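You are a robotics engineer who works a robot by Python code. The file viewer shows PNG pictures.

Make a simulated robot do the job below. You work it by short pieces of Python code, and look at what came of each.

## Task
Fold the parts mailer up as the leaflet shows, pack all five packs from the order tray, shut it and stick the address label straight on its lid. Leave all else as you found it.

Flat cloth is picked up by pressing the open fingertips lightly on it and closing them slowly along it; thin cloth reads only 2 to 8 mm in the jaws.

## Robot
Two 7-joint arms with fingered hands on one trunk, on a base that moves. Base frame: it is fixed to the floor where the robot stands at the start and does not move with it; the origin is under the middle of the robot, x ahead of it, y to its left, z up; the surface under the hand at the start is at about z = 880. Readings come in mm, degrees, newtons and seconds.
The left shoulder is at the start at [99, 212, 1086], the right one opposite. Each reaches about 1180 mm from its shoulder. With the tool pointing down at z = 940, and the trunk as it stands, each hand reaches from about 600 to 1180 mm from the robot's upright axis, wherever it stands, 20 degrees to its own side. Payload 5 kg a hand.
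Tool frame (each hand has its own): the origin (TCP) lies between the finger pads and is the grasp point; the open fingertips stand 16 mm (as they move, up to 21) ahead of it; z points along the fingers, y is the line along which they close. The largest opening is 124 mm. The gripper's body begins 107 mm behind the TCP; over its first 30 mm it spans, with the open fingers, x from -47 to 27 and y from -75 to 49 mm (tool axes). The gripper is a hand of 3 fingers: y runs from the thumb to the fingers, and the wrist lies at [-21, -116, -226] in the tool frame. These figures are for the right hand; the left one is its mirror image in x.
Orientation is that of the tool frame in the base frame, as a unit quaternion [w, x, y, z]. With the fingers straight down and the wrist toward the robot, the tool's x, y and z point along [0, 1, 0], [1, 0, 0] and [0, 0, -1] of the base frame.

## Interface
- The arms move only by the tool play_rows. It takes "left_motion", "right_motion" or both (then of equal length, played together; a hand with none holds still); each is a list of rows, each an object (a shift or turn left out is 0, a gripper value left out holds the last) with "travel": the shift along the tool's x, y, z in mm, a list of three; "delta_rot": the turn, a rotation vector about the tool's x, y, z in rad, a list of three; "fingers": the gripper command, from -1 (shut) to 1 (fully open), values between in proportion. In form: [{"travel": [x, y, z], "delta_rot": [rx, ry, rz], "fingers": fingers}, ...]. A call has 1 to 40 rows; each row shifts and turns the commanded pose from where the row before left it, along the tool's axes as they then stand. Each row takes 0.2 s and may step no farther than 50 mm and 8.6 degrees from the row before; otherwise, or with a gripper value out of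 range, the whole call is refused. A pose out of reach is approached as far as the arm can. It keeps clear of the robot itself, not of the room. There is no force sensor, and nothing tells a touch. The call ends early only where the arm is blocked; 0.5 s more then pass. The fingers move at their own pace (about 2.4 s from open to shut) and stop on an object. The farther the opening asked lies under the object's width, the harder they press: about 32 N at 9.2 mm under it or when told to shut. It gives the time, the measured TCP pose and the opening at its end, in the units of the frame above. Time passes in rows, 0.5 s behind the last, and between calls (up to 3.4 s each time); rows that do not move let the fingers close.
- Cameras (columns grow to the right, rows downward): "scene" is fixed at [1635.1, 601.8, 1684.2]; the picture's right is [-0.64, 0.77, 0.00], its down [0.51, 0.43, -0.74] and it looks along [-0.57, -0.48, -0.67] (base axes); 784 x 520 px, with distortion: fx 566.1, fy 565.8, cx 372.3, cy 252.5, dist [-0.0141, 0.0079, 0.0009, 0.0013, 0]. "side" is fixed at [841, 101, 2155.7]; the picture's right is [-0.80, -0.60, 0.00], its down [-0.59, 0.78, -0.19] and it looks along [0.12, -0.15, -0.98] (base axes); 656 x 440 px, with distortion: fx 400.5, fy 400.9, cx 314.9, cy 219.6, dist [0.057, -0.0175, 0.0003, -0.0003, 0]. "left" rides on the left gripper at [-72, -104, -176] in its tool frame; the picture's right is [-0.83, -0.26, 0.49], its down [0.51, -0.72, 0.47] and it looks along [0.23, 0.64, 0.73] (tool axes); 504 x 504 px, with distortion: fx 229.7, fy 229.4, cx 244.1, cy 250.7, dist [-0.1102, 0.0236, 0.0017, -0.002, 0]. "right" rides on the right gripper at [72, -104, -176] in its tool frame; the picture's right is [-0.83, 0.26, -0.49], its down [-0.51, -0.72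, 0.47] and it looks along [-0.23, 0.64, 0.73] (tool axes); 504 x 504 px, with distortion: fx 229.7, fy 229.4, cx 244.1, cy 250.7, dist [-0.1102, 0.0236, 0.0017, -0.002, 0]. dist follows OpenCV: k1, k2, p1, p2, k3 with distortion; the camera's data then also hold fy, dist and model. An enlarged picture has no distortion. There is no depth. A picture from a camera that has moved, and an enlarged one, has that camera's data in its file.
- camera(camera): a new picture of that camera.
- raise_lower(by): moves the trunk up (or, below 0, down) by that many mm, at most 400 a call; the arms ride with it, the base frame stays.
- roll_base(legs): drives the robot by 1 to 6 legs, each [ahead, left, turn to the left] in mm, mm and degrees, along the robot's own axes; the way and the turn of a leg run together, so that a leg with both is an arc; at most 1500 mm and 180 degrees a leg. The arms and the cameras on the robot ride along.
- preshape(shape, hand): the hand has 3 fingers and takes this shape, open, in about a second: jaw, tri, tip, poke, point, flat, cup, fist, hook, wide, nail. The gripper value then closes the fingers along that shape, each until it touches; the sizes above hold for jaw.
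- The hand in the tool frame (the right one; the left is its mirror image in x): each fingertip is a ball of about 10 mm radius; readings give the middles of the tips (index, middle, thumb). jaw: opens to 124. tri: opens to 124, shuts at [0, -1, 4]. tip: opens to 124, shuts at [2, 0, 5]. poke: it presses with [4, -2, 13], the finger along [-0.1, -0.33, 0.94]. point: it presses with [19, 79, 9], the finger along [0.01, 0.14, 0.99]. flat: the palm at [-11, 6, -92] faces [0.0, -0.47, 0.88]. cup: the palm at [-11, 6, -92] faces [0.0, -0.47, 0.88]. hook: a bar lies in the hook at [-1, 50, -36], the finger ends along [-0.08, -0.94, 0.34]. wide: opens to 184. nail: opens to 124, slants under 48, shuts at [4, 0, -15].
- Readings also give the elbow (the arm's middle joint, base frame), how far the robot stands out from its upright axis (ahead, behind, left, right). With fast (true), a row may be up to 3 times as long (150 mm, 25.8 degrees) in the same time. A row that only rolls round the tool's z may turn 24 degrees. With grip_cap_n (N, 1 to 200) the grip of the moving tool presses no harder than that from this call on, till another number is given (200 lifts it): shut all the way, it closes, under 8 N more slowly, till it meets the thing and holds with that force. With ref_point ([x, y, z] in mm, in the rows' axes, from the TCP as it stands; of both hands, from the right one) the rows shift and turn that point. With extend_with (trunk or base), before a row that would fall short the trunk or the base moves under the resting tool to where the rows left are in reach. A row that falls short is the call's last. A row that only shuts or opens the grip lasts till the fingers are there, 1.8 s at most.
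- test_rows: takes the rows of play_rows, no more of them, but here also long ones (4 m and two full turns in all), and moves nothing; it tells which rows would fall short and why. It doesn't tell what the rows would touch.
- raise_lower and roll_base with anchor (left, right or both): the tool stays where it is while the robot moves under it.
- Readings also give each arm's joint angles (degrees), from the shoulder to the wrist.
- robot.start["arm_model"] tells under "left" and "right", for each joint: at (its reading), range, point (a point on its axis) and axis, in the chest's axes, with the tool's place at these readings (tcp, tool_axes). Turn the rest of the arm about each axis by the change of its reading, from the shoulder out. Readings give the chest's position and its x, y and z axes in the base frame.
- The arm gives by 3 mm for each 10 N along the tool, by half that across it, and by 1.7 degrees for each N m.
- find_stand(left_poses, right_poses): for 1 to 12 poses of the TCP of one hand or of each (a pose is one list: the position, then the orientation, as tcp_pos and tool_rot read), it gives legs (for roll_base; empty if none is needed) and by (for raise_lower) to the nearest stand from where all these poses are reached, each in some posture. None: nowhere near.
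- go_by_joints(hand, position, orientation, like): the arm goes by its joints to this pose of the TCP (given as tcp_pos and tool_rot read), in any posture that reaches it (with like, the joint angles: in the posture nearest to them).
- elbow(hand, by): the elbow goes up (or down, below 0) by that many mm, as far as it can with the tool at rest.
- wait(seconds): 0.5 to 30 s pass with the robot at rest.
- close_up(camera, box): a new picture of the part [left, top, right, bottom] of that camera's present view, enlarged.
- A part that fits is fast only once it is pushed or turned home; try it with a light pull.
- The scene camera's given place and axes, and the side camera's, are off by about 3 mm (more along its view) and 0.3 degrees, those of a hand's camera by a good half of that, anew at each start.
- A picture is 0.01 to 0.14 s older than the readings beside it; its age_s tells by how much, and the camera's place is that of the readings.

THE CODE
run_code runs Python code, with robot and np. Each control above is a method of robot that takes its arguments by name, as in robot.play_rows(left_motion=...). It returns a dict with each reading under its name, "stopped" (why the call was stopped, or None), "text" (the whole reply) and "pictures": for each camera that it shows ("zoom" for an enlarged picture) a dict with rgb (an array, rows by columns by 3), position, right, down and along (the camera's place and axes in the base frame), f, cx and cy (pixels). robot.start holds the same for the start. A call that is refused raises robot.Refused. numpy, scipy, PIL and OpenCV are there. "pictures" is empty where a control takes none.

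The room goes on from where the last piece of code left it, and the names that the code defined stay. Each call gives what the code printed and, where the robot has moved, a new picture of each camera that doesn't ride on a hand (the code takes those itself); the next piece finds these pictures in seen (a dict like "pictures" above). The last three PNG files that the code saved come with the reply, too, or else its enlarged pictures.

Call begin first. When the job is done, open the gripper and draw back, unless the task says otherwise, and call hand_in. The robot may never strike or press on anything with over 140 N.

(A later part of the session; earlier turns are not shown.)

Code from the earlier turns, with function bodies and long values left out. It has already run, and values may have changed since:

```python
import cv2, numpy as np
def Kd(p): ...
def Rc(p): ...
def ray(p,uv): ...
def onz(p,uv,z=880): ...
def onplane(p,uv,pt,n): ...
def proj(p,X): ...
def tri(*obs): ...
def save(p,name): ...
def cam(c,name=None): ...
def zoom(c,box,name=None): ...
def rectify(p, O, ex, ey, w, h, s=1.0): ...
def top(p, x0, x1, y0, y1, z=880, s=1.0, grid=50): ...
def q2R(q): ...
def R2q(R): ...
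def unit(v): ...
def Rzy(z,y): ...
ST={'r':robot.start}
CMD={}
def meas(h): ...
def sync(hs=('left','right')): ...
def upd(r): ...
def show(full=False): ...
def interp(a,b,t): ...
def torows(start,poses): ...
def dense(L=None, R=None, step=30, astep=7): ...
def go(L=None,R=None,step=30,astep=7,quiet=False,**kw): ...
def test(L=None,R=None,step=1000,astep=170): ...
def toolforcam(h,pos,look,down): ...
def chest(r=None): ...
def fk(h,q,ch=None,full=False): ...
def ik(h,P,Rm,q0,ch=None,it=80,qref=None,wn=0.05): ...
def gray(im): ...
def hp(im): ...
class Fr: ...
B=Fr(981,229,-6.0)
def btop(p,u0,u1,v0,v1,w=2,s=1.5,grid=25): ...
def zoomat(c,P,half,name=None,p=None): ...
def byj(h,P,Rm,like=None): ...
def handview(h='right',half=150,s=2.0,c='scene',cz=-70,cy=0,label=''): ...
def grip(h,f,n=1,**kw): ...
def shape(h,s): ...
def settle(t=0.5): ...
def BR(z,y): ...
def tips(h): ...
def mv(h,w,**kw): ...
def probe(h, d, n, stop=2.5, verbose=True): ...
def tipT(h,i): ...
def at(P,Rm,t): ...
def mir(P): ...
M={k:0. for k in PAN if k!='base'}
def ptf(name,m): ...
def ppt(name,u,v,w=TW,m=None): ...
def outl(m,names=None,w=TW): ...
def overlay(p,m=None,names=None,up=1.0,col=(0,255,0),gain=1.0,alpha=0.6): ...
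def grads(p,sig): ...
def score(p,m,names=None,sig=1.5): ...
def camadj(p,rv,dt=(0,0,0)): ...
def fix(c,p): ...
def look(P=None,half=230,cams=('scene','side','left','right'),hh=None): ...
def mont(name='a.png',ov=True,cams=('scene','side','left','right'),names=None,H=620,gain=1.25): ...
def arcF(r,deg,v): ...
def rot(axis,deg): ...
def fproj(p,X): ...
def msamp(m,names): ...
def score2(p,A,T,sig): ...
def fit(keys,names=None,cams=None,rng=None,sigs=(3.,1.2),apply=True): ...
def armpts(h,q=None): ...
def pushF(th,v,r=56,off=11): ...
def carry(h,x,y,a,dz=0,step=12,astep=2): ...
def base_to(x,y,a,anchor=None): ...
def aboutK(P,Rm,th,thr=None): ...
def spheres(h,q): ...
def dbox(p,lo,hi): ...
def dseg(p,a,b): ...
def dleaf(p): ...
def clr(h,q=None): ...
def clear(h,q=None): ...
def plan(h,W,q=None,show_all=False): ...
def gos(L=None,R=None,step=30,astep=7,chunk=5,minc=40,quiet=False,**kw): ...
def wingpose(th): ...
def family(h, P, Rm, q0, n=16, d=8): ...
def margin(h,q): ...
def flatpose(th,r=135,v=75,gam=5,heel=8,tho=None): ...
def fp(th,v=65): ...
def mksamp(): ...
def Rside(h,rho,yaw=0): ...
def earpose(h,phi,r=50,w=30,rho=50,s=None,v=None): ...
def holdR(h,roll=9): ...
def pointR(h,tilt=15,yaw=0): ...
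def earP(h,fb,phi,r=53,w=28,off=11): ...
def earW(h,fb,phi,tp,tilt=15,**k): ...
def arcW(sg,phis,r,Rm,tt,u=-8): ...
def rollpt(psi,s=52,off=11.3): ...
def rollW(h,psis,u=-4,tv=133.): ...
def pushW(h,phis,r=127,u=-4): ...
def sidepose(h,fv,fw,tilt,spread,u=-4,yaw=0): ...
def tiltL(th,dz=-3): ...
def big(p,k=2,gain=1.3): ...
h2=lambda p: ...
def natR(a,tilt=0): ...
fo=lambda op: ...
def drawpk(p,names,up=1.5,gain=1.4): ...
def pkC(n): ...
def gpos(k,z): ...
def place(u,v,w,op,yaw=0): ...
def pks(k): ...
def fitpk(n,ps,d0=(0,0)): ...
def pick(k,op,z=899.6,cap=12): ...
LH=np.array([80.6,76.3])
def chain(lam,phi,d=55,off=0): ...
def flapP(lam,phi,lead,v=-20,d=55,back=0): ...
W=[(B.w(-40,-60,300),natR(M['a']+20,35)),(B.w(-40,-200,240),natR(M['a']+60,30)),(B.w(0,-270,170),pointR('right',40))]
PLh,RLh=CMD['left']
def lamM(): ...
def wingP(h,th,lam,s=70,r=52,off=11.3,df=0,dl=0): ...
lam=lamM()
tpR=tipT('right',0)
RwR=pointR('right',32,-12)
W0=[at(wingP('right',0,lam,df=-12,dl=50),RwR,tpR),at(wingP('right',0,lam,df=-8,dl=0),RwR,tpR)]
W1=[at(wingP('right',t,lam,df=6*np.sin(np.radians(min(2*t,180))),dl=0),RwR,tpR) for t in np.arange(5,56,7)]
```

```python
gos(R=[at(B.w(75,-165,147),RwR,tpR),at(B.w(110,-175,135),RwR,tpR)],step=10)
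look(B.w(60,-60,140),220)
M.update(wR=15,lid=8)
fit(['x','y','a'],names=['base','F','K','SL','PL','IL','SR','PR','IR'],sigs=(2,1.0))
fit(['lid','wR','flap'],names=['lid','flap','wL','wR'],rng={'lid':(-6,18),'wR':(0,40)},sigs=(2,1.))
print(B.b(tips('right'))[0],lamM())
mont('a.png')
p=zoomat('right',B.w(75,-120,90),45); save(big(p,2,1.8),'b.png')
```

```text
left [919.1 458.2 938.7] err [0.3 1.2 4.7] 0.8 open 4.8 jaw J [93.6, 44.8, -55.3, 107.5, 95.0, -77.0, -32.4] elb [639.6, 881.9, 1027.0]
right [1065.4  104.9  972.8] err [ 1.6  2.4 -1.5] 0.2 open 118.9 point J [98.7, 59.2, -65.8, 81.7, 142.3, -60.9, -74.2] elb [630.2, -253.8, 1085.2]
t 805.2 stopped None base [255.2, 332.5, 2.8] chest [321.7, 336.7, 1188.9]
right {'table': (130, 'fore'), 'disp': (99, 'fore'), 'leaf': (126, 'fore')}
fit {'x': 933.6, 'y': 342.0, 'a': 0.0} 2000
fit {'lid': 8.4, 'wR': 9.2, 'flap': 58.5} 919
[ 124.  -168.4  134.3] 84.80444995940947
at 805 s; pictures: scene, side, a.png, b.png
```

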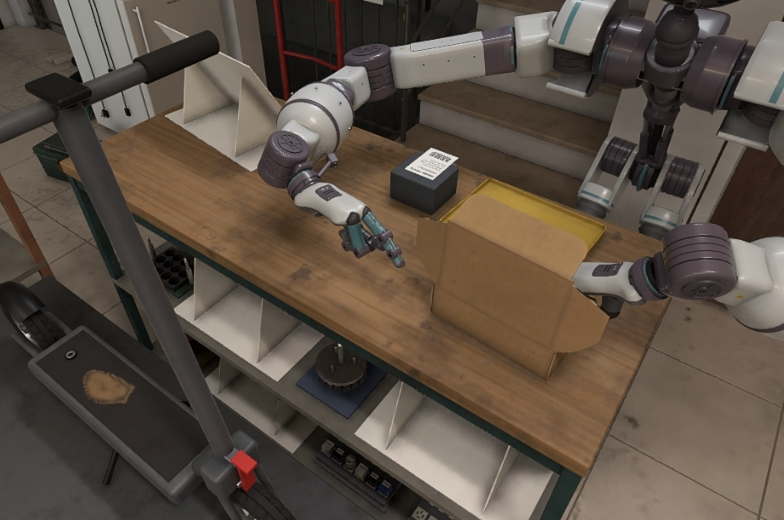

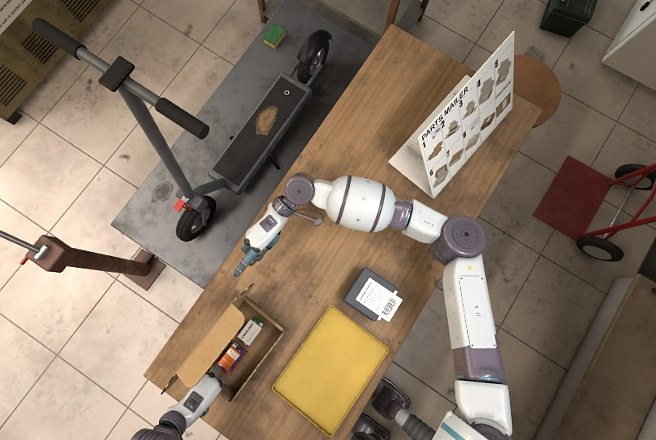

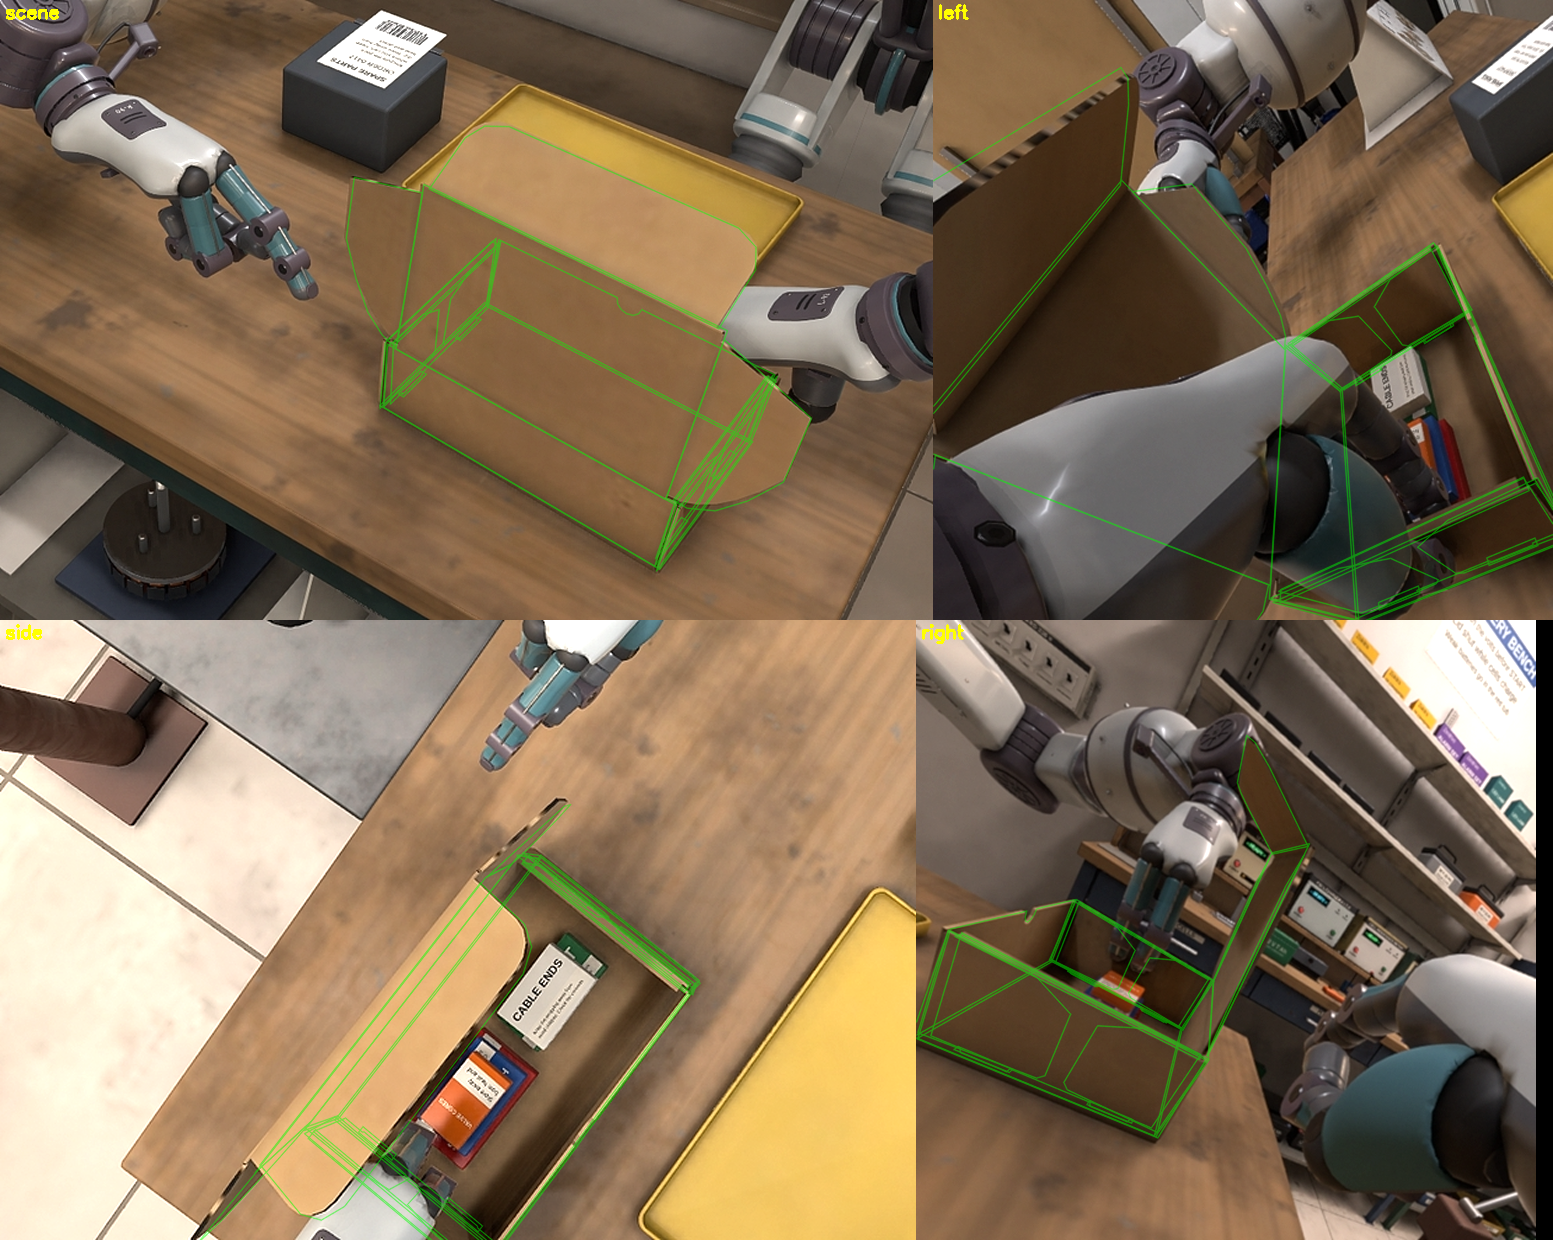

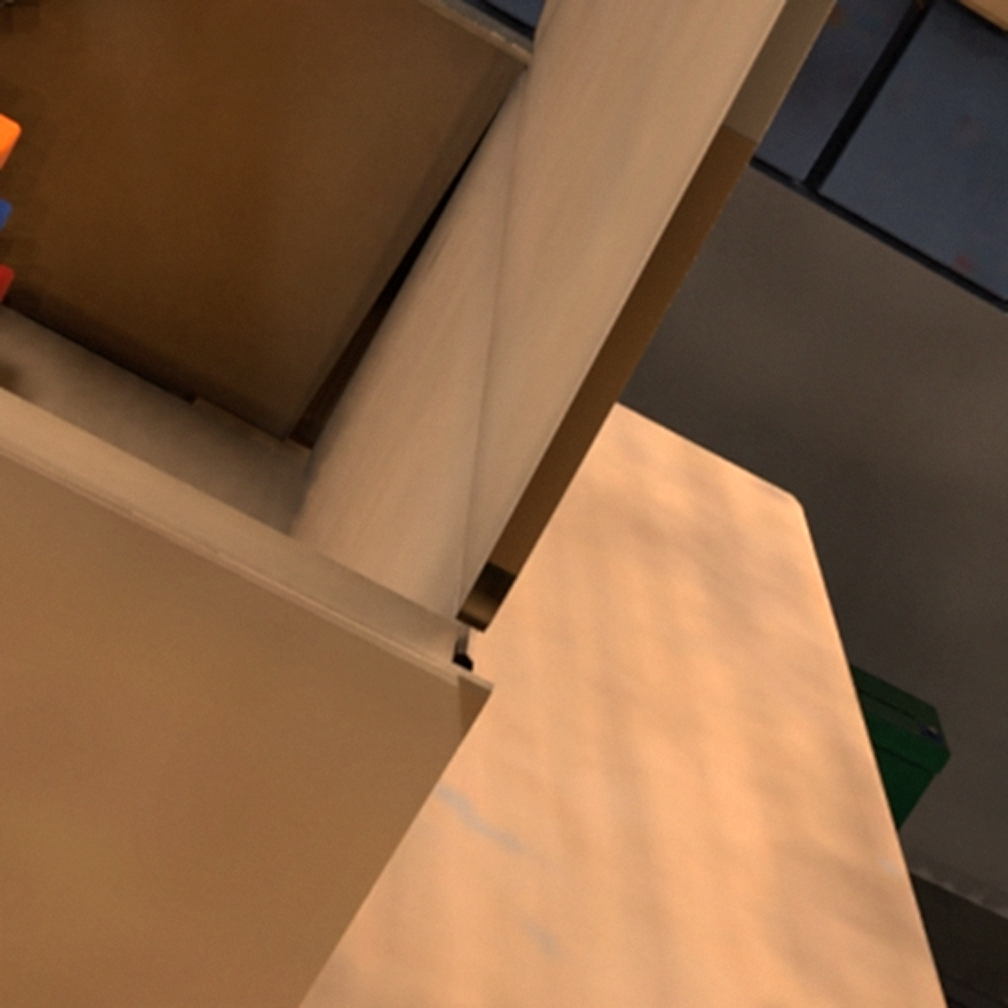

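```python
def lidP(s,v,lam,f):  # point f in front of (inside) the lid plane
    l=np.radians(lam);uw=LH+s*np.array([-np.cos(l),np.sin(l)])+f*np.array([-np.sin(l),-np.cos(l)]);return B.w(uw[0],v,uw[1])
RwR=pointR('right',32,-12); Rb=pointR('right',40,-52)
W0=[at(B.w(110,-225,150),RwR,tpR),at(B.w(20,-225,165),pointR('right',36,-35),tpR),at(B.w(10,-130,165),Rb,tpR),at(lidP(92,-90,85,25),Rb,tpR)]
W1=[at(lidP(92,-90,l,11.3),Rb,tpR) for l in np.arange(86,113,4)]
plan('right',W0+W1)
gos(R=W0,step=25,quiet=True)
gos(R=W1,step=8,chunk=10)
look(B.w(60,-30,140),220); M.update(lid=-16)
fit(['x','y','a'],names=['base','F','K','SL','PL','IL','SR','PR','IR'],sigs=(3,2,1.0))
fit(['lid'],names=['lid','flap','wL','wR'],rng={'lid':(-22,5)},sigs=(2,1.)); print(lamM())
mont('b.png',H=450)
gos(R=[at(B.w(40,-100,165),Rb,tpR),at(B.w(0,-150,170),Rb,tpR)],step=12,quiet=True)
look(B.w(60,-30,140),220); M.update(lid=-3)
fit(['x','y','a'],names=['base','F','K','SL','PL','IL','SR','PR','IR'],sigs=(3,2,1.0))
fit(['lid','wR','wL','flap'],names=['lid','flap','wL','wR'],rng={'lid':(-12,10)},sigs=(2,1.)); print(lamM())
mont('a.png')
```

```text
plan right err 0.0 endq [ 90.4  70.1 -66.  124.4  29.7 -22.2  50.8] elbow [ 547.1 -302.6 1091.8] {'table': (128, 'fore'), 'disp': (43, 'fore'), 'tray': (113, 'wrist'), 'leaf': (89, 'fore')}
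left [920.9 458.4 938.7] err [2.1 1.4 4.7] 0.5 open 6.0 jaw J [93.9, 44.8, -55.5, 107.4, 95.0, -76.9, -32.4] elb [638.6, 880.8, 1031.9]
right [1000.   202.7  996. ] err [ 0.4  2.6 -1.1] 0.3 open 0.0 point J [90.1, 69.9, -65.9, 124.3, 28.9, -21.8, 51.3] elb [548.0, -301.4, 1089.3]
t 813.2 stopped None base [255.2, 332.5, 2.8] chest [322.1, 337.4, 1188.5]
right {'table': (124, 'fore'), 'disp': (40, 'fore'), 'tray': (120, 'j6')}
fit {'x': 935.8, 'y': 342.1, 'a': -0.9} 2127
fit {'lid': -15.2} 875
108.35466951313418
fit {'x': 939.3, 'y': 341.8, 'a': -0.4} 2172
fit {'lid': -4.1, 'wR': 7.7, 'wL': -2.7, 'flap': 57.6} 936
97.34415269871208
at 817 s; pictures: scene, side, b.png, a.png
```

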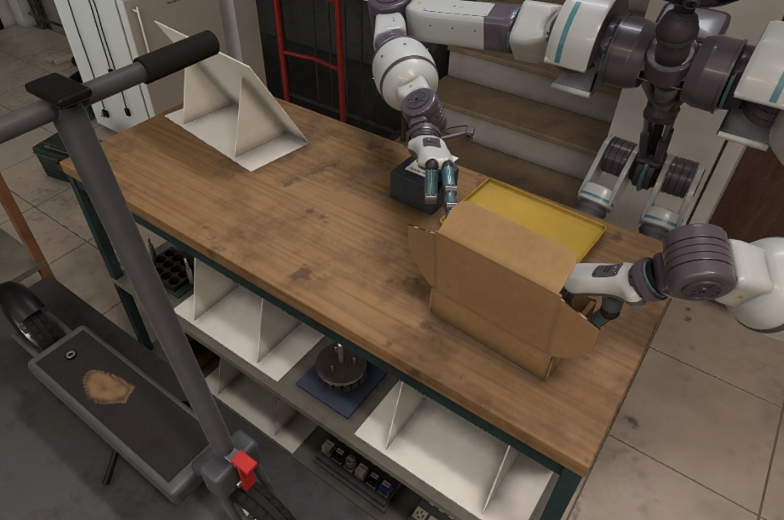

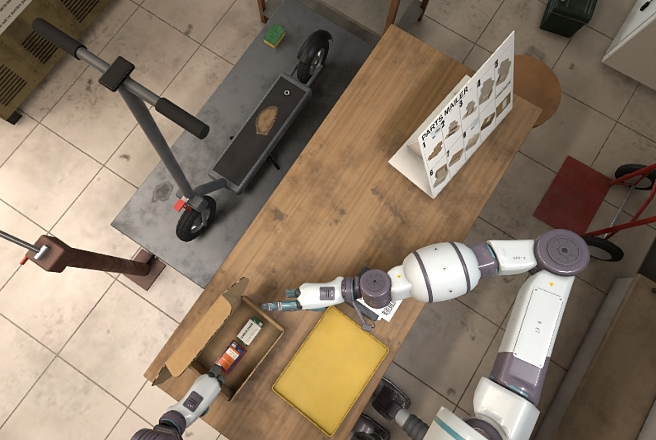

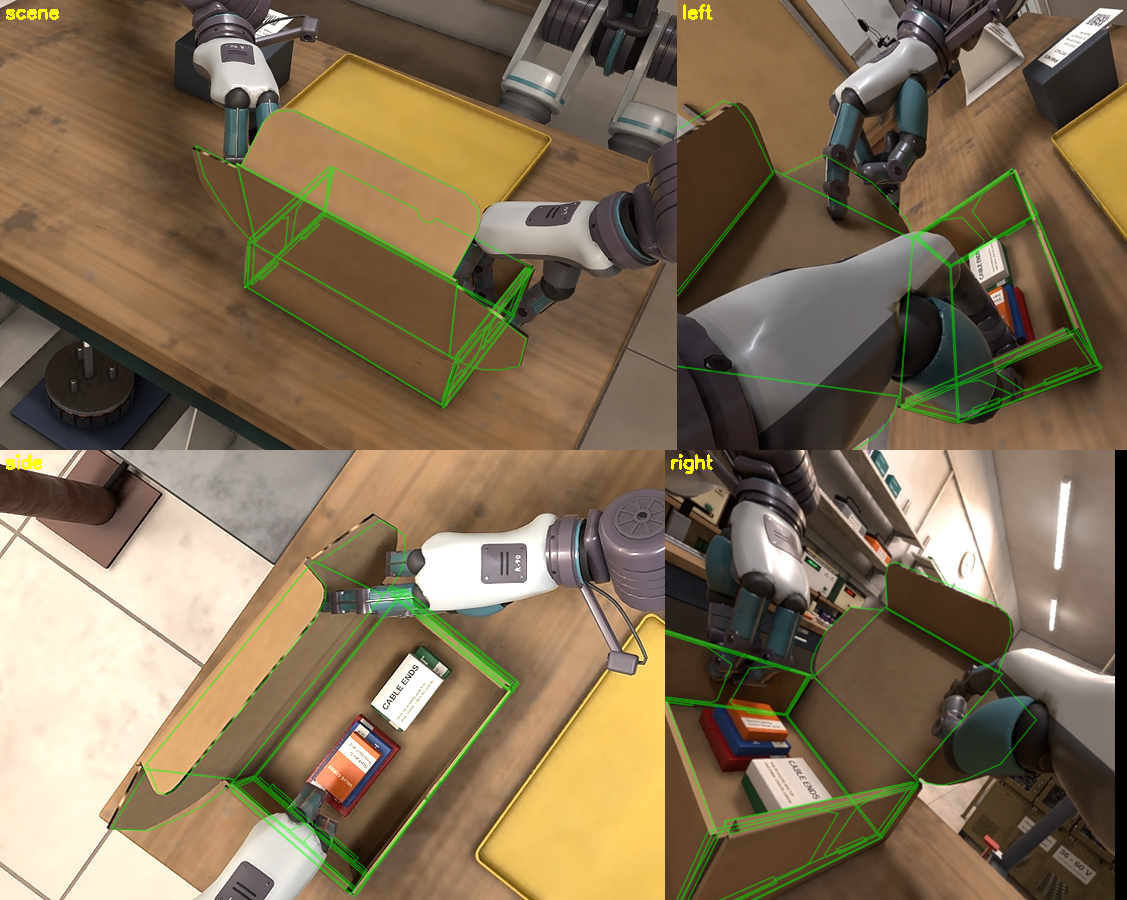

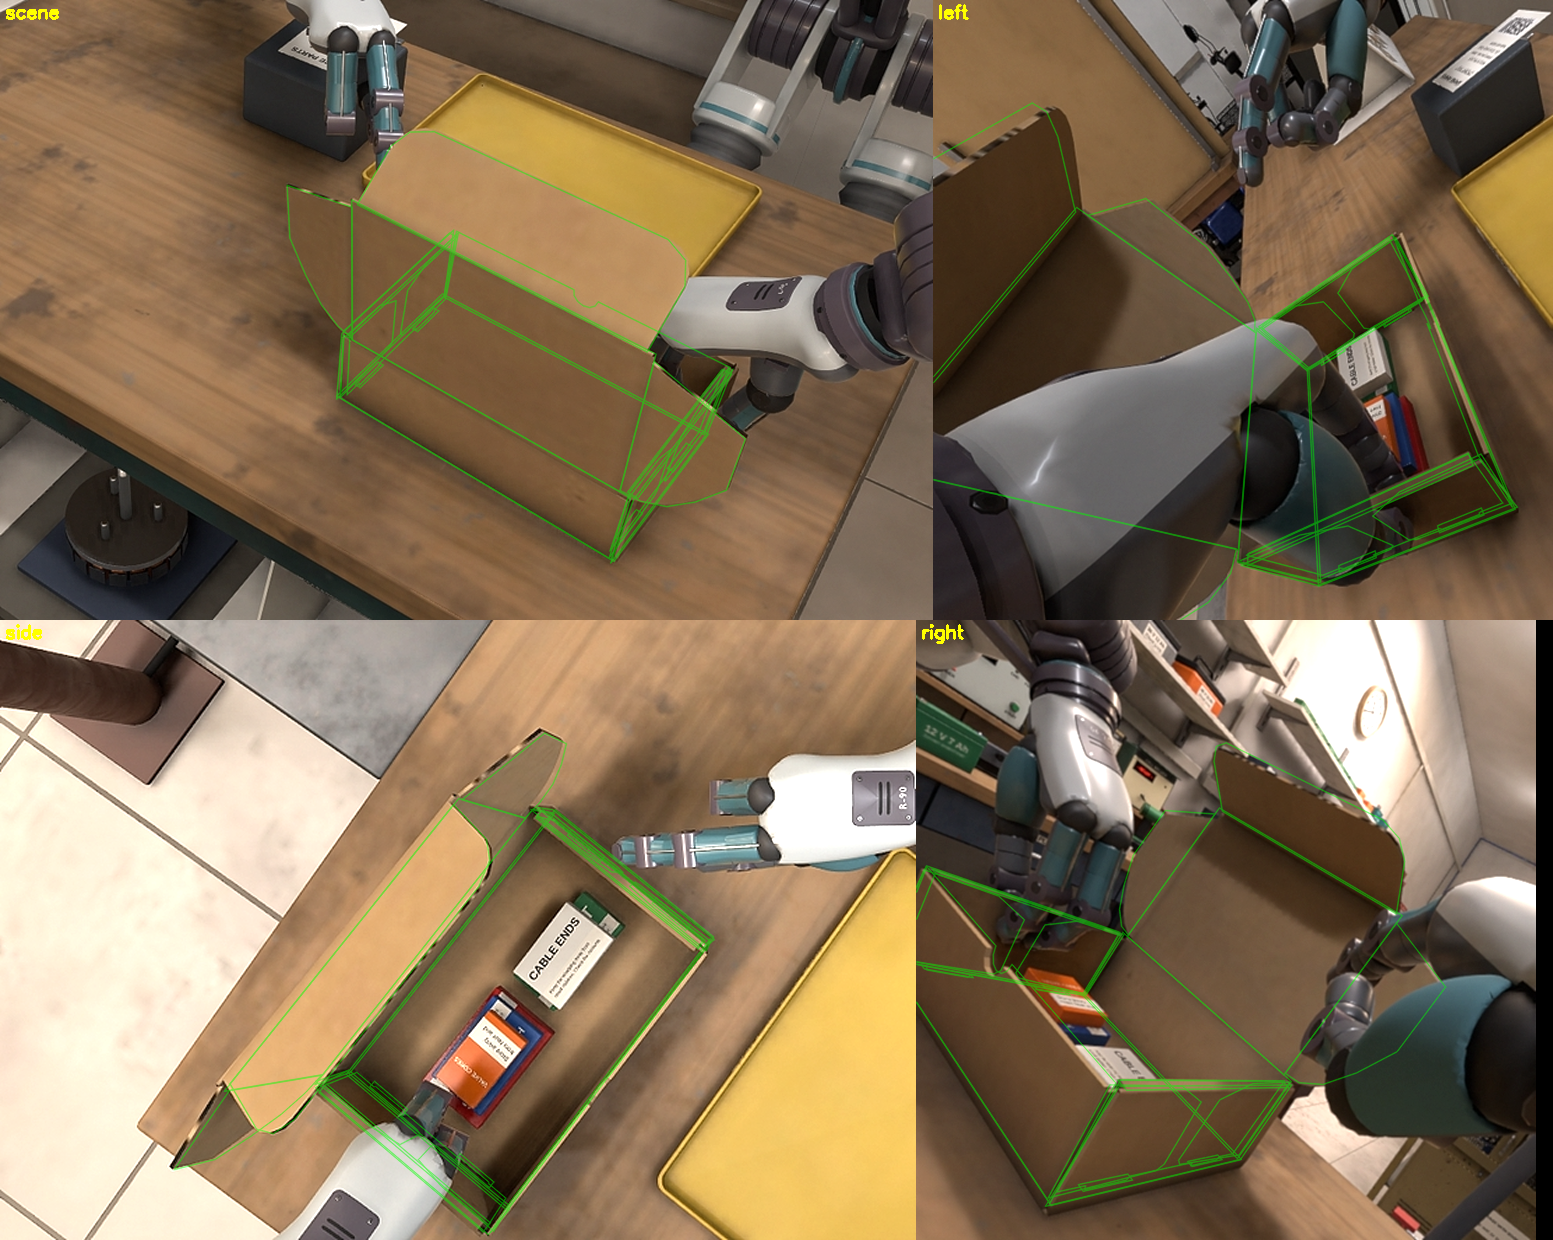

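```python
lam=lamM(); RwR=pointR('right',30,-12)
W0=[at(B.w(10,-225,165),pointR('right',36,-35),tpR),at(B.w(112,-225,135),RwR,tpR),at(wingP('right',8,lam,s=44,r=43,df=-10),RwR,tpR)]
plan('right',W0)
gos(R=W0,step=25,quiet=True)
PLh,RLh=CMD['left']
go(L=[(PLh+[0,0,7],RLh)],step=3,quiet=True); grip('left',fo(26)); settle(0.5)
RN=natR(M['a'])
WL=[(PLh+[0,0,70],RLh),(B.w(-45,70,135),natR(M['a']-45),fo(62)),(B.w(-20,-46,125),RN),(B.w(-3,-46,85),RN)]
plan('left',WL+[(B.w(-3,-46,10),RN)])
gos(L=WL,step=25,astep=7); settle(0.5)
look(B.w(30,-40,80),220)
fit(['x','y','a'],names=['base','F','K','SL','PL','IL','SR','PR','IR'],sigs=(3,2,1.0))
print(B.b(tips('left')),B.b(tips('right'))[0])
mont('a.png')
```

```text
plan right err 0.0 endq [ 97.   61.8 -66.2  88.4 138.8 -55.1 -70.1] elbow [ 610.  -266.1 1089.6] {'table': (128, 'fore'), 'disp': (70, 'j6'), 'tray': (139, 'wrist'), 'leaf': (89, 'fore')}
raise elbow right [('table', (28, 'elbow'))]
plan left err 0.0 endq [ 99.2  25.  -74.5 116.2  37.2 -96.7  76.3] elbow [ 736.8  742.7 1021.5] {'table': (107, 'wrist'), 'tray': (104, 'wrist')}
left [937.9 296.2 963.7] err [ 1.9  0.4 -1.3] 0.3 open 61.0 jaw J [106.3, 24.8, -72.5, 116.8, 45.0, -99.5, 76.9] elb [755.2, 740.5, 1070.2]
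right [1043.8  120.4  957.6] err [ 0.1  3.6 -2. ] 0.2 open 119.1 point J [79.2, 53.9, -37.3, 88.6, 120.8, -65.0, -59.9] elb [609.6, -232.5, 1000.0]
t 834.3 stopped None base [255.3, 332.5, 2.8] chest [321.4, 337.9, 1189.8]
left {}
fit {'x': 939.9, 'y': 341.3, 'a': -0.3} 2101
[[ 39.3 -53.2  79.3]
 [ 38.  -29.   78. ]
 [-44.3 -45.6  80.1]] [ 100.4 -149.7  116.8]
at 835 s; pictures: scene, side, a.png
```

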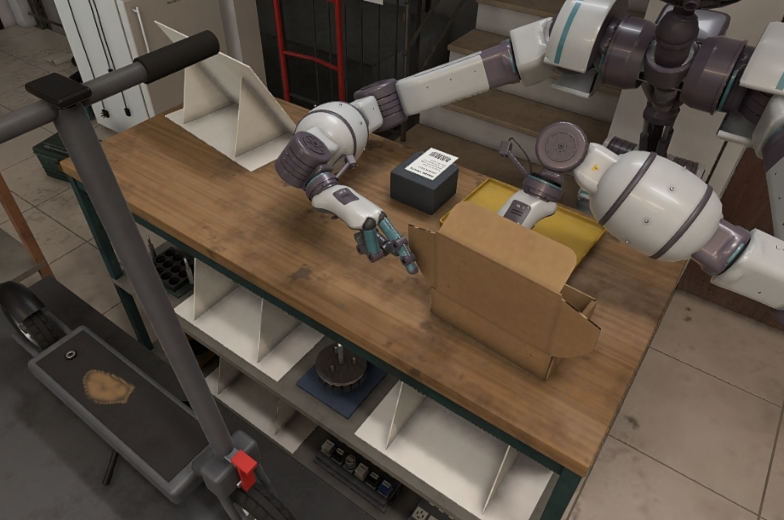

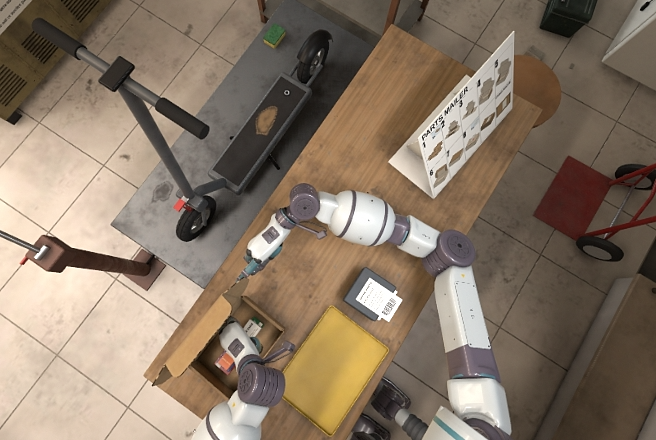

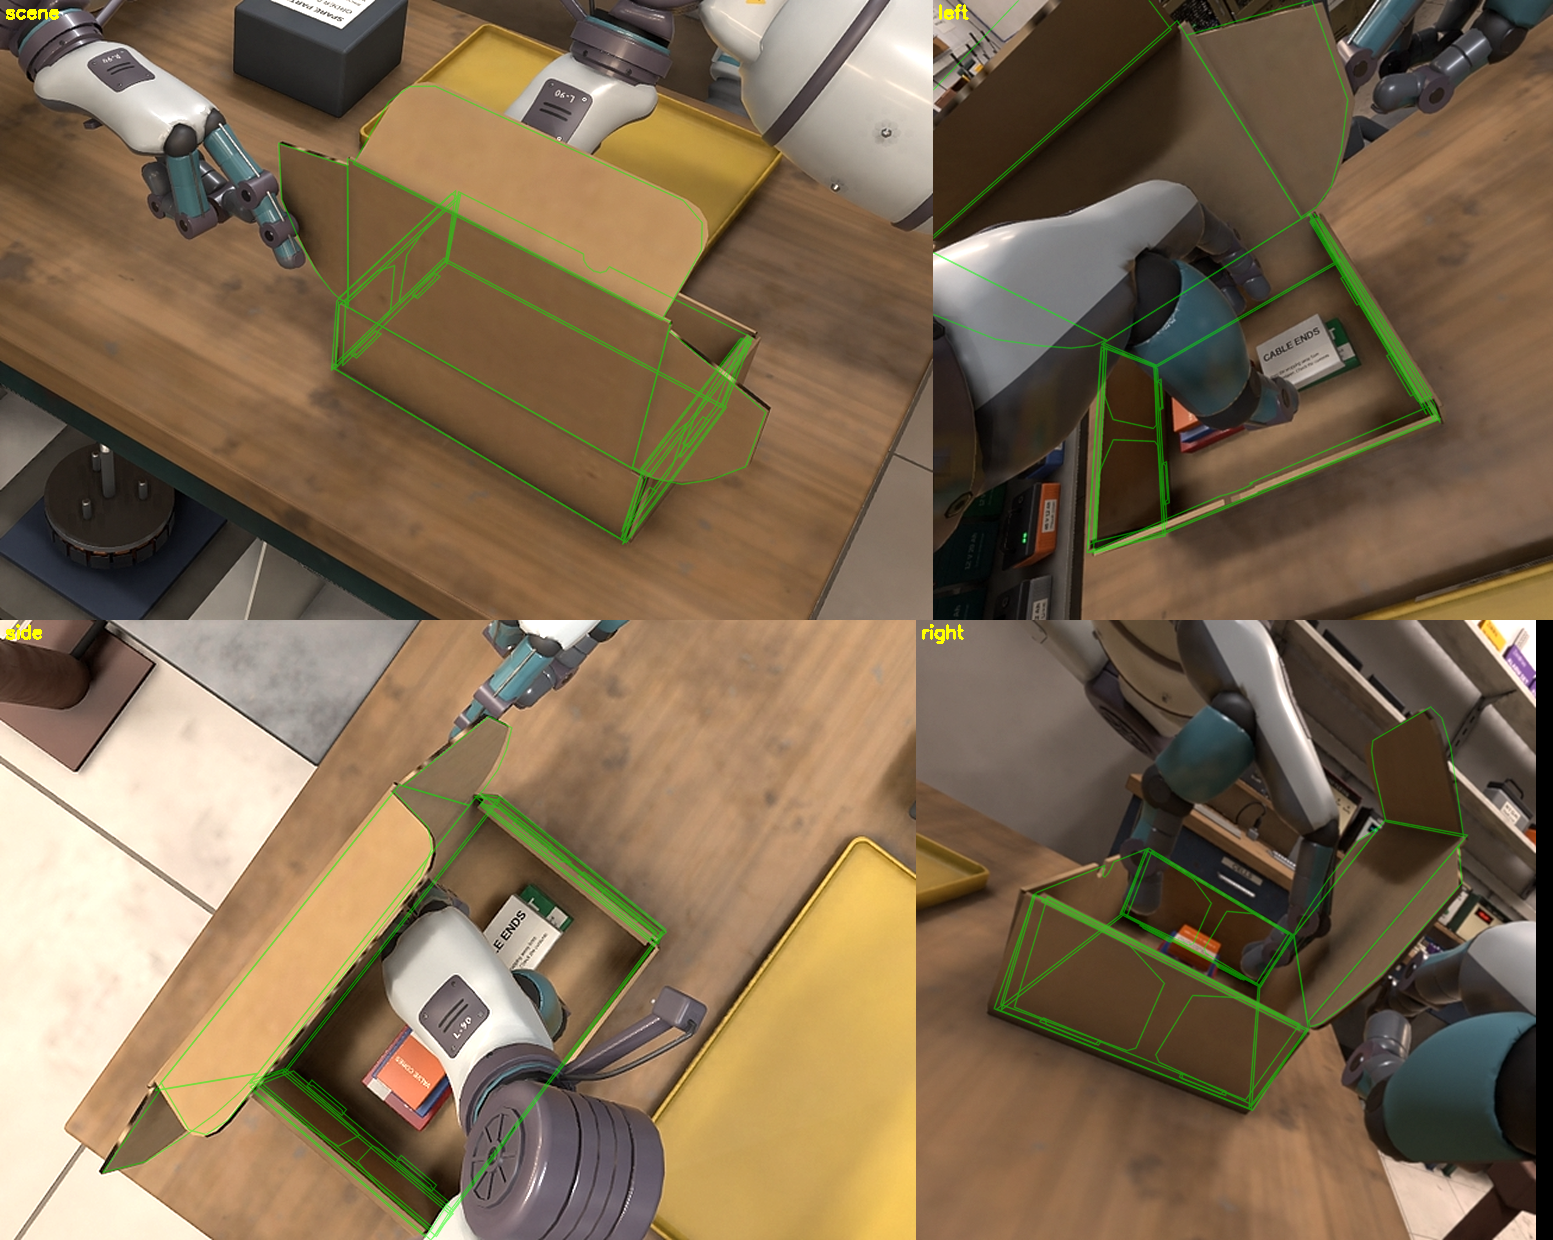

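```python
upd(robot.elbow(hand='right',by=80))
go(L=[(B.w(-5,-47,40),RN),(B.w(-5,-47,24),RN)],step=15,quiet=True)
go(L=[(B.w(-5,-47,10),RN)],step=4,quiet=True); settle(0.5)
def wingW(h,ths,Rm,tp,s=44,r=44,lam0=97.3):
    return [at(wingP(h,t,lam0-float(np.interp(t,[0,10,20,40,60,90],[0,2,8,8,5,0])),s=s,r=r),Rm,tp) for t in ths]
gos(R=wingW('right',np.arange(10,53,7),RwR,tpR),step=8,chunk=10)
look(B.w(60,-80,130),190)
M.update(wR=45,lid=4)
fit(['x','y','a'],names=['base','F','K','SL','PL','IL','SR','PR','IR'],sigs=(2,1.0),apply=False)
fit(['lid','wR'],names=['lid','flap','wL','wR'],rng={'lid':(-6,18),'wR':(15,70)},sigs=(2,1.))
print(B.b(tips('right'))[0],lamM())
mont('a.png')
```

```text
left [935.8 295.7 899.4] err [1.2 1.4 9.4] 0.6 open 61.7 jaw J [101.7, 25.5, -76.2, 116.4, 39.1, -95.4, 77.9] elb [738.8, 746.8, 1039.7]
right [998.2 126.6 961.1] err [ 1.3  1.7 -1.3] 0.7 open 119.1 point J [92.3, 65.8, -62.2, 97.1, 136.2, -51.4, -66.2] elb [579.5, -283.8, 1086.3]
t 841.4 stopped None base [255.2, 332.5, 2.8] chest [321.6, 337.4, 1190.1]
right {'table': (127, 'fore'), 'disp': (73, 'fore'), 'leaf': (132, 'fore')}
fit {'x': 937.2, 'y': 341.1, 'a': 0.8} 1553
fit {'lid': 10.9, 'wR': 40.6} 783
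[  56.8 -146.4  116.8] 82.28505891743106
at 842 s; pictures: scene, side, a.png
```

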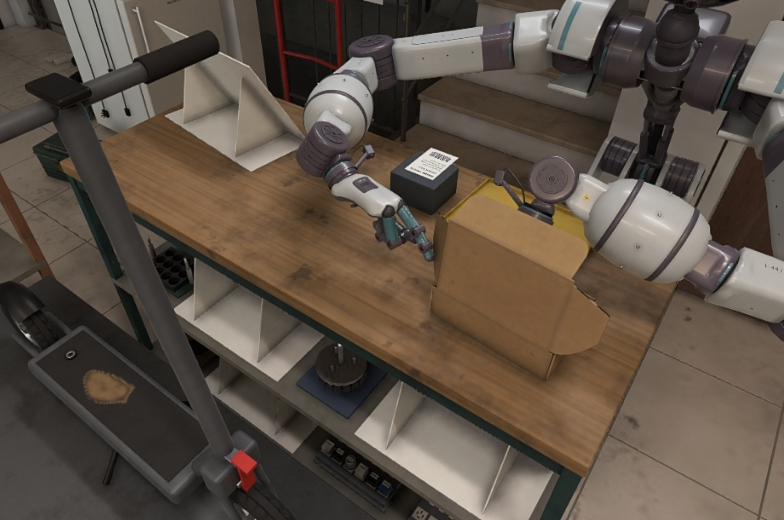

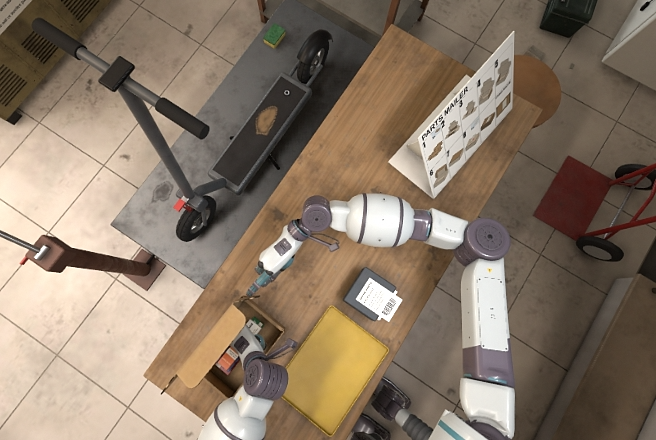

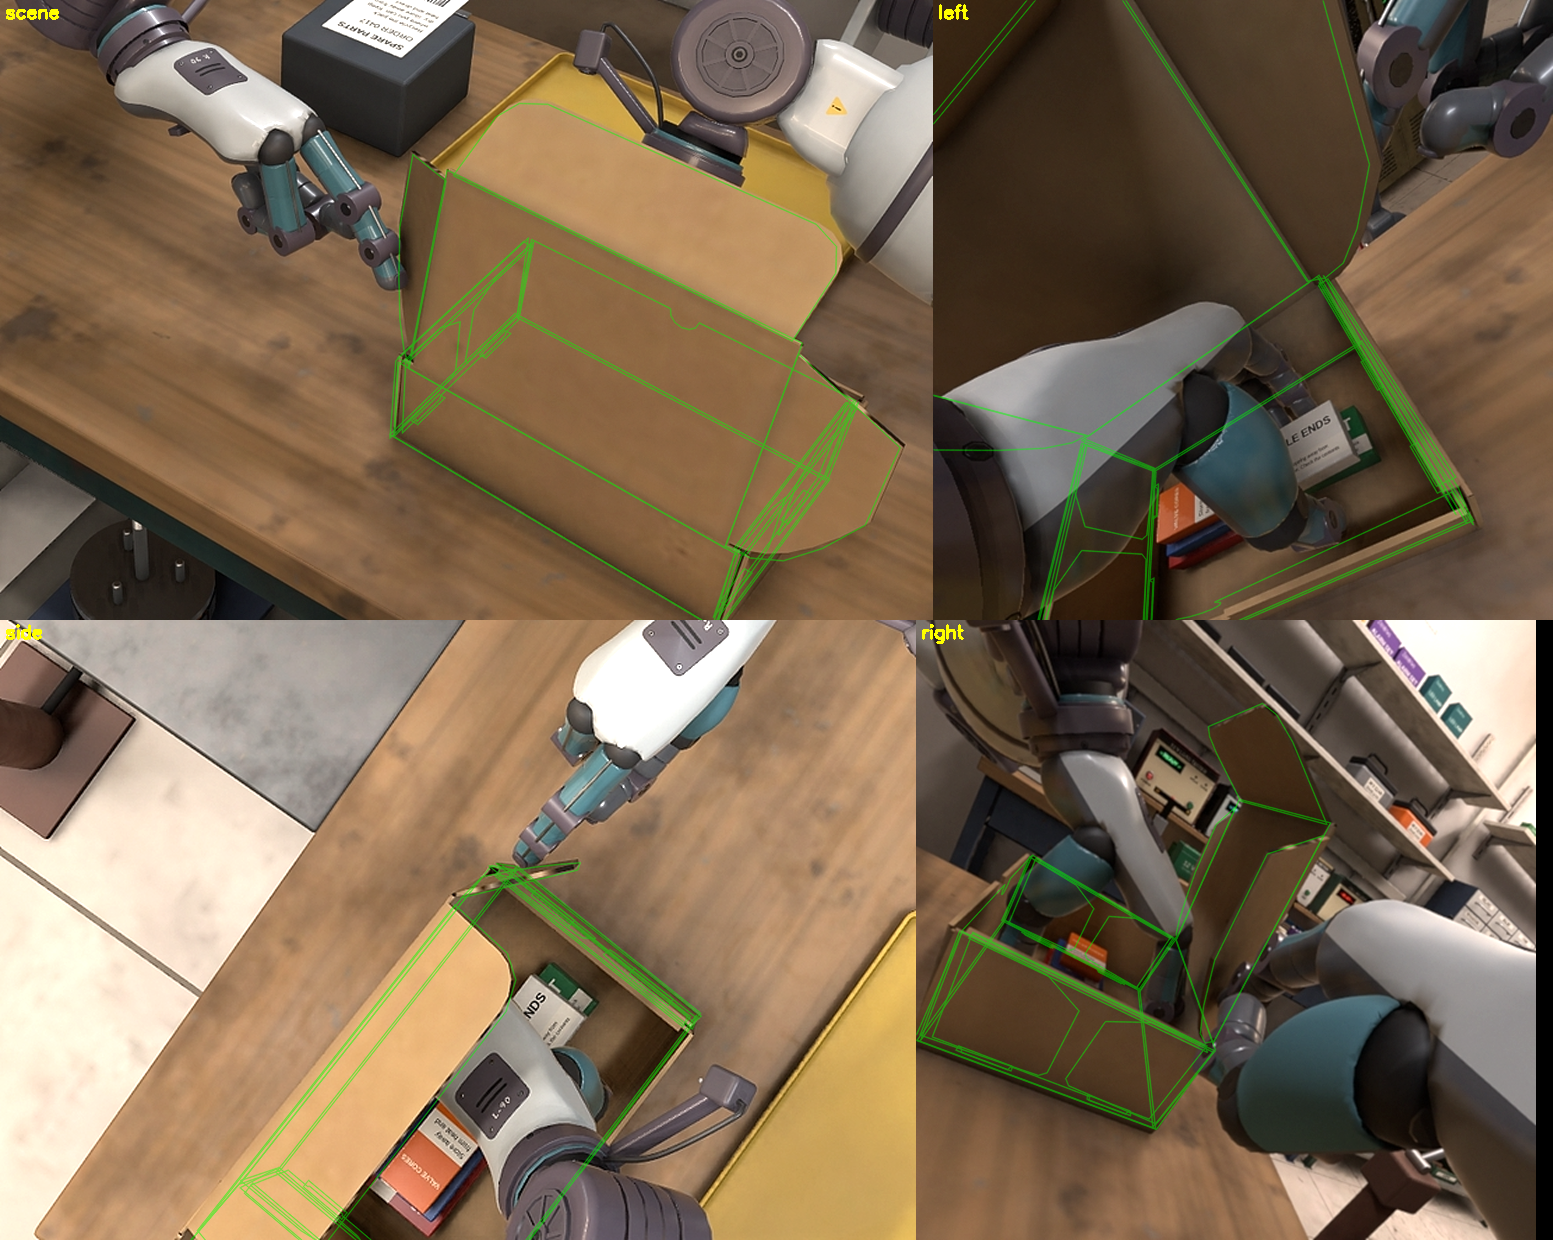

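```python
Wq=[at(wingP('right',t,l,s=44,r=43),RwR,tpR) for t,l in [(50,83),(58,84),(66,85.5),(74,87),(82,88.5),(90,90),(97,91)]]
gos(R=Wq,step=6,chunk=10); settle(0.5)
look(B.w(60,-80,130),170)
M.update(wR=92,lid=2)
fit(['x','y','a'],names=['base','F','K','SL','PL','IL','SR','PR','IR'],sigs=(2,1.0),apply=False)
fit(['lid','wR'],names=['lid','flap','wL','wR'],rng={'lid':(-6,18),'wR':(60,110)},sigs=(2,1.))
print(B.b(tips('right'))[0],lamM())
mont('a.png')
```

```text
left [935.4 295.5 899.3] err [0.8 1.2 9.3] 0.4 open 62.3 jaw J [101.7, 25.4, -76.3, 116.2, 39.2, -95.6, 77.7] elb [742.5, 743.9, 1040.6]
right [979.8 158.7 961.4] err [-0.8  3.7 -1.3] 0.1 open 119.1 point J [91.6, 65.6, -62.1, 101.5, 133.9, -48.2, -63.1] elb [575.4, -283.3, 1083.6]
t 843.9 stopped None base [255.2, 332.5, 2.8] chest [320.3, 337.5, 1191.4]
right {'table': (127, 'fore'), 'disp': (61, 'fore')}
fit {'x': 937.6, 'y': 340.7, 'a': 0.5} 1438
fit {'lid': 4.9, 'wR': 105.8} 734
[  36.3 -111.7  118.6] 88.31214517536563
at 844 s; pictures: scene, side, a.png
```

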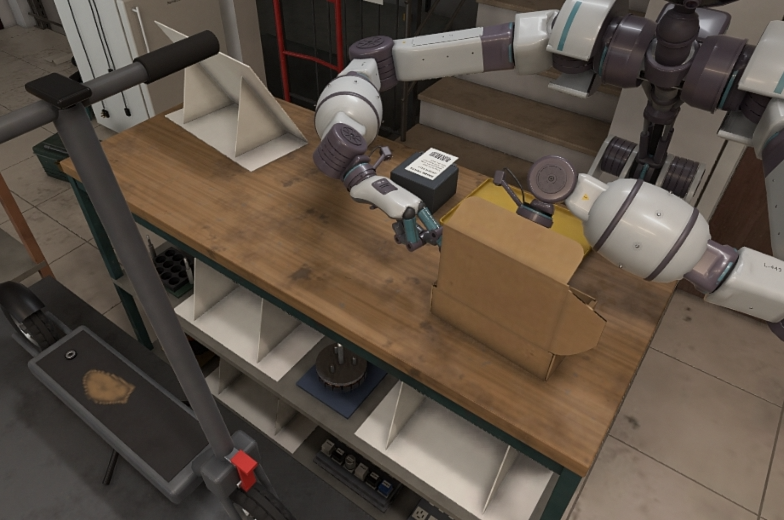

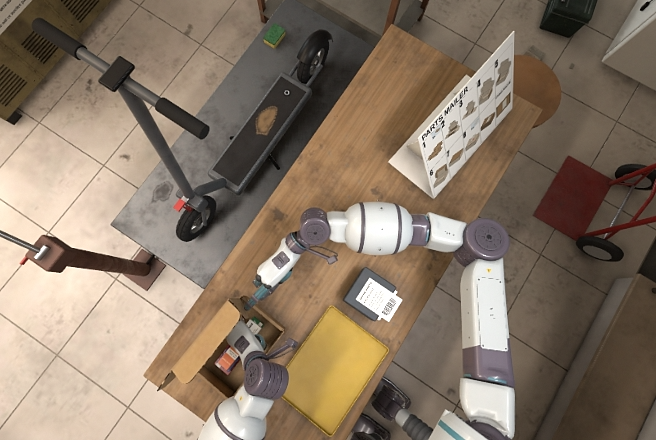

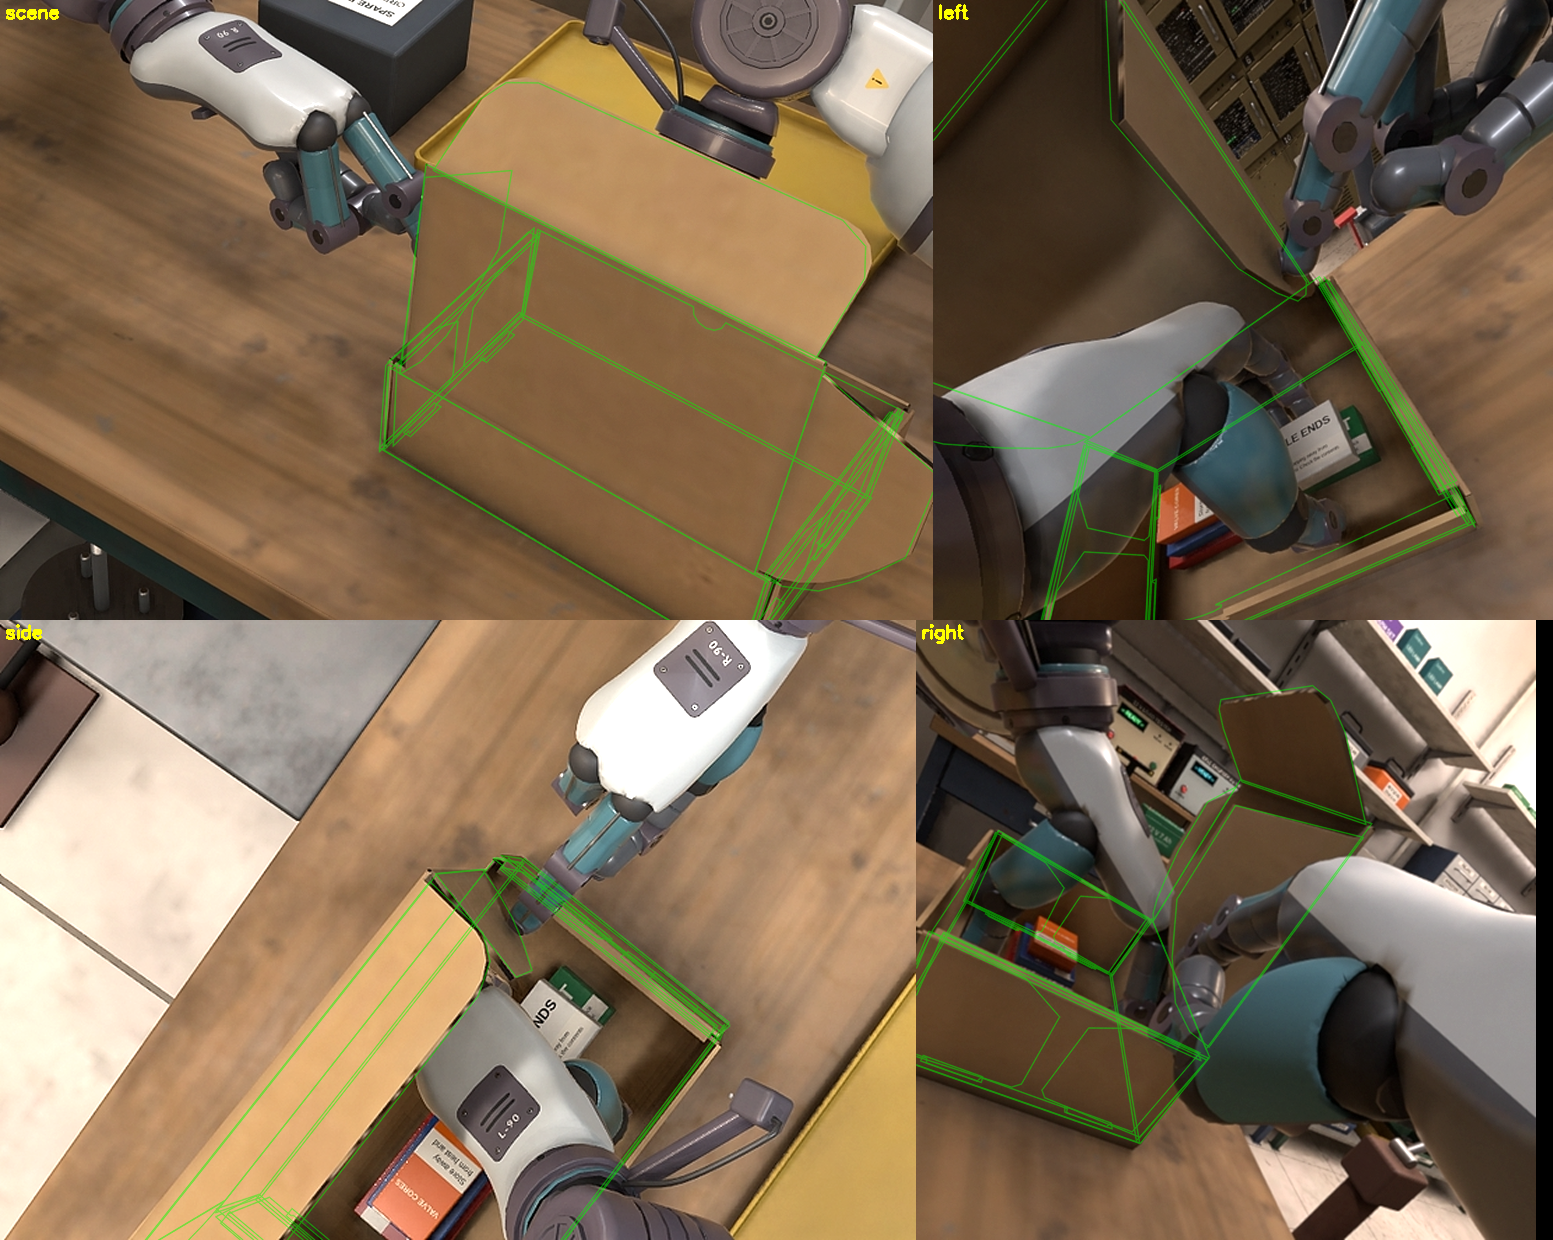

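```python
gos(R=[at(B.w(42,-135,120),RwR,tpR),at(B.w(45,-190,135),RwR,tpR),at(B.w(0,-215,175),pointR('right',25,-20),tpR)],step=15,quiet=True)
go(L=[(B.w(-5,-47,26),RN)],step=8,quiet=True)
RwL=pointR('left',30,12)
WL=[(B.w(-8,-47,100),RN),(B.w(-45,-30,140),RN),(B.w(-60,110,150),natR(M['a']-45,10)),(B.w(-10,265,160),RwL)]
plan('left',WL)
gos(L=WL,step=25,astep=7,quiet=True)
shape('left','point'); shape('right','jaw'); grip('right',fo(70))
look(B.w(40,0,120),250)
M.update(wR=68,lid=3)
fit(['x','y','a'],names=['base','F','K','SL','PL','IL','SR','PR','IR'],sigs=(3,2,1.0))
fit(['lid','wR','wL','flap'],names=['lid','flap','wL','wR'],rng={'lid':(-6,14),'wR':(50,90)},sigs=(2,1.)); print(lamM())
mont('a.png'); show()
```

```text
plan left err 0.0 endq [ 85.9  63.8 -44.2 101.1 131.4 -63.7 -57.6] elbow [ 510.7  978.3 1066.2] {'tray': (147, 'fore')}
fit {'x': 936.6, 'y': 342.4, 'a': -0.7} 2441
fit {'lid': -0.2, 'wR': 68.9, 'wL': 0.1, 'flap': 63.3} 1115
93.42598041704504
left [ 934.7  606.4 1035.8] err [ 3.4  0.  -4.2] 0.3 open 0.0 point J [88.2, 64.4, -47.3, 100.6, 133.0, -62.7, -59.1] elb [511.6, 980.9, 1068.6]
right [ 930.9   55.3 1021.3] err [-1.1  1.9 -1.4] 0.3 open 69.8 jaw J [95.1, 80.1, -60.9, 108.8, 133.9, -50.0, -55.7] elb [482.7, -330.6, 1146.3]
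t 861.4 stopped None base [255.2, 332.5, 2.8] chest [322.0, 336.6, 1189.4]
at 861 s; pictures: scene, side, a.png
```

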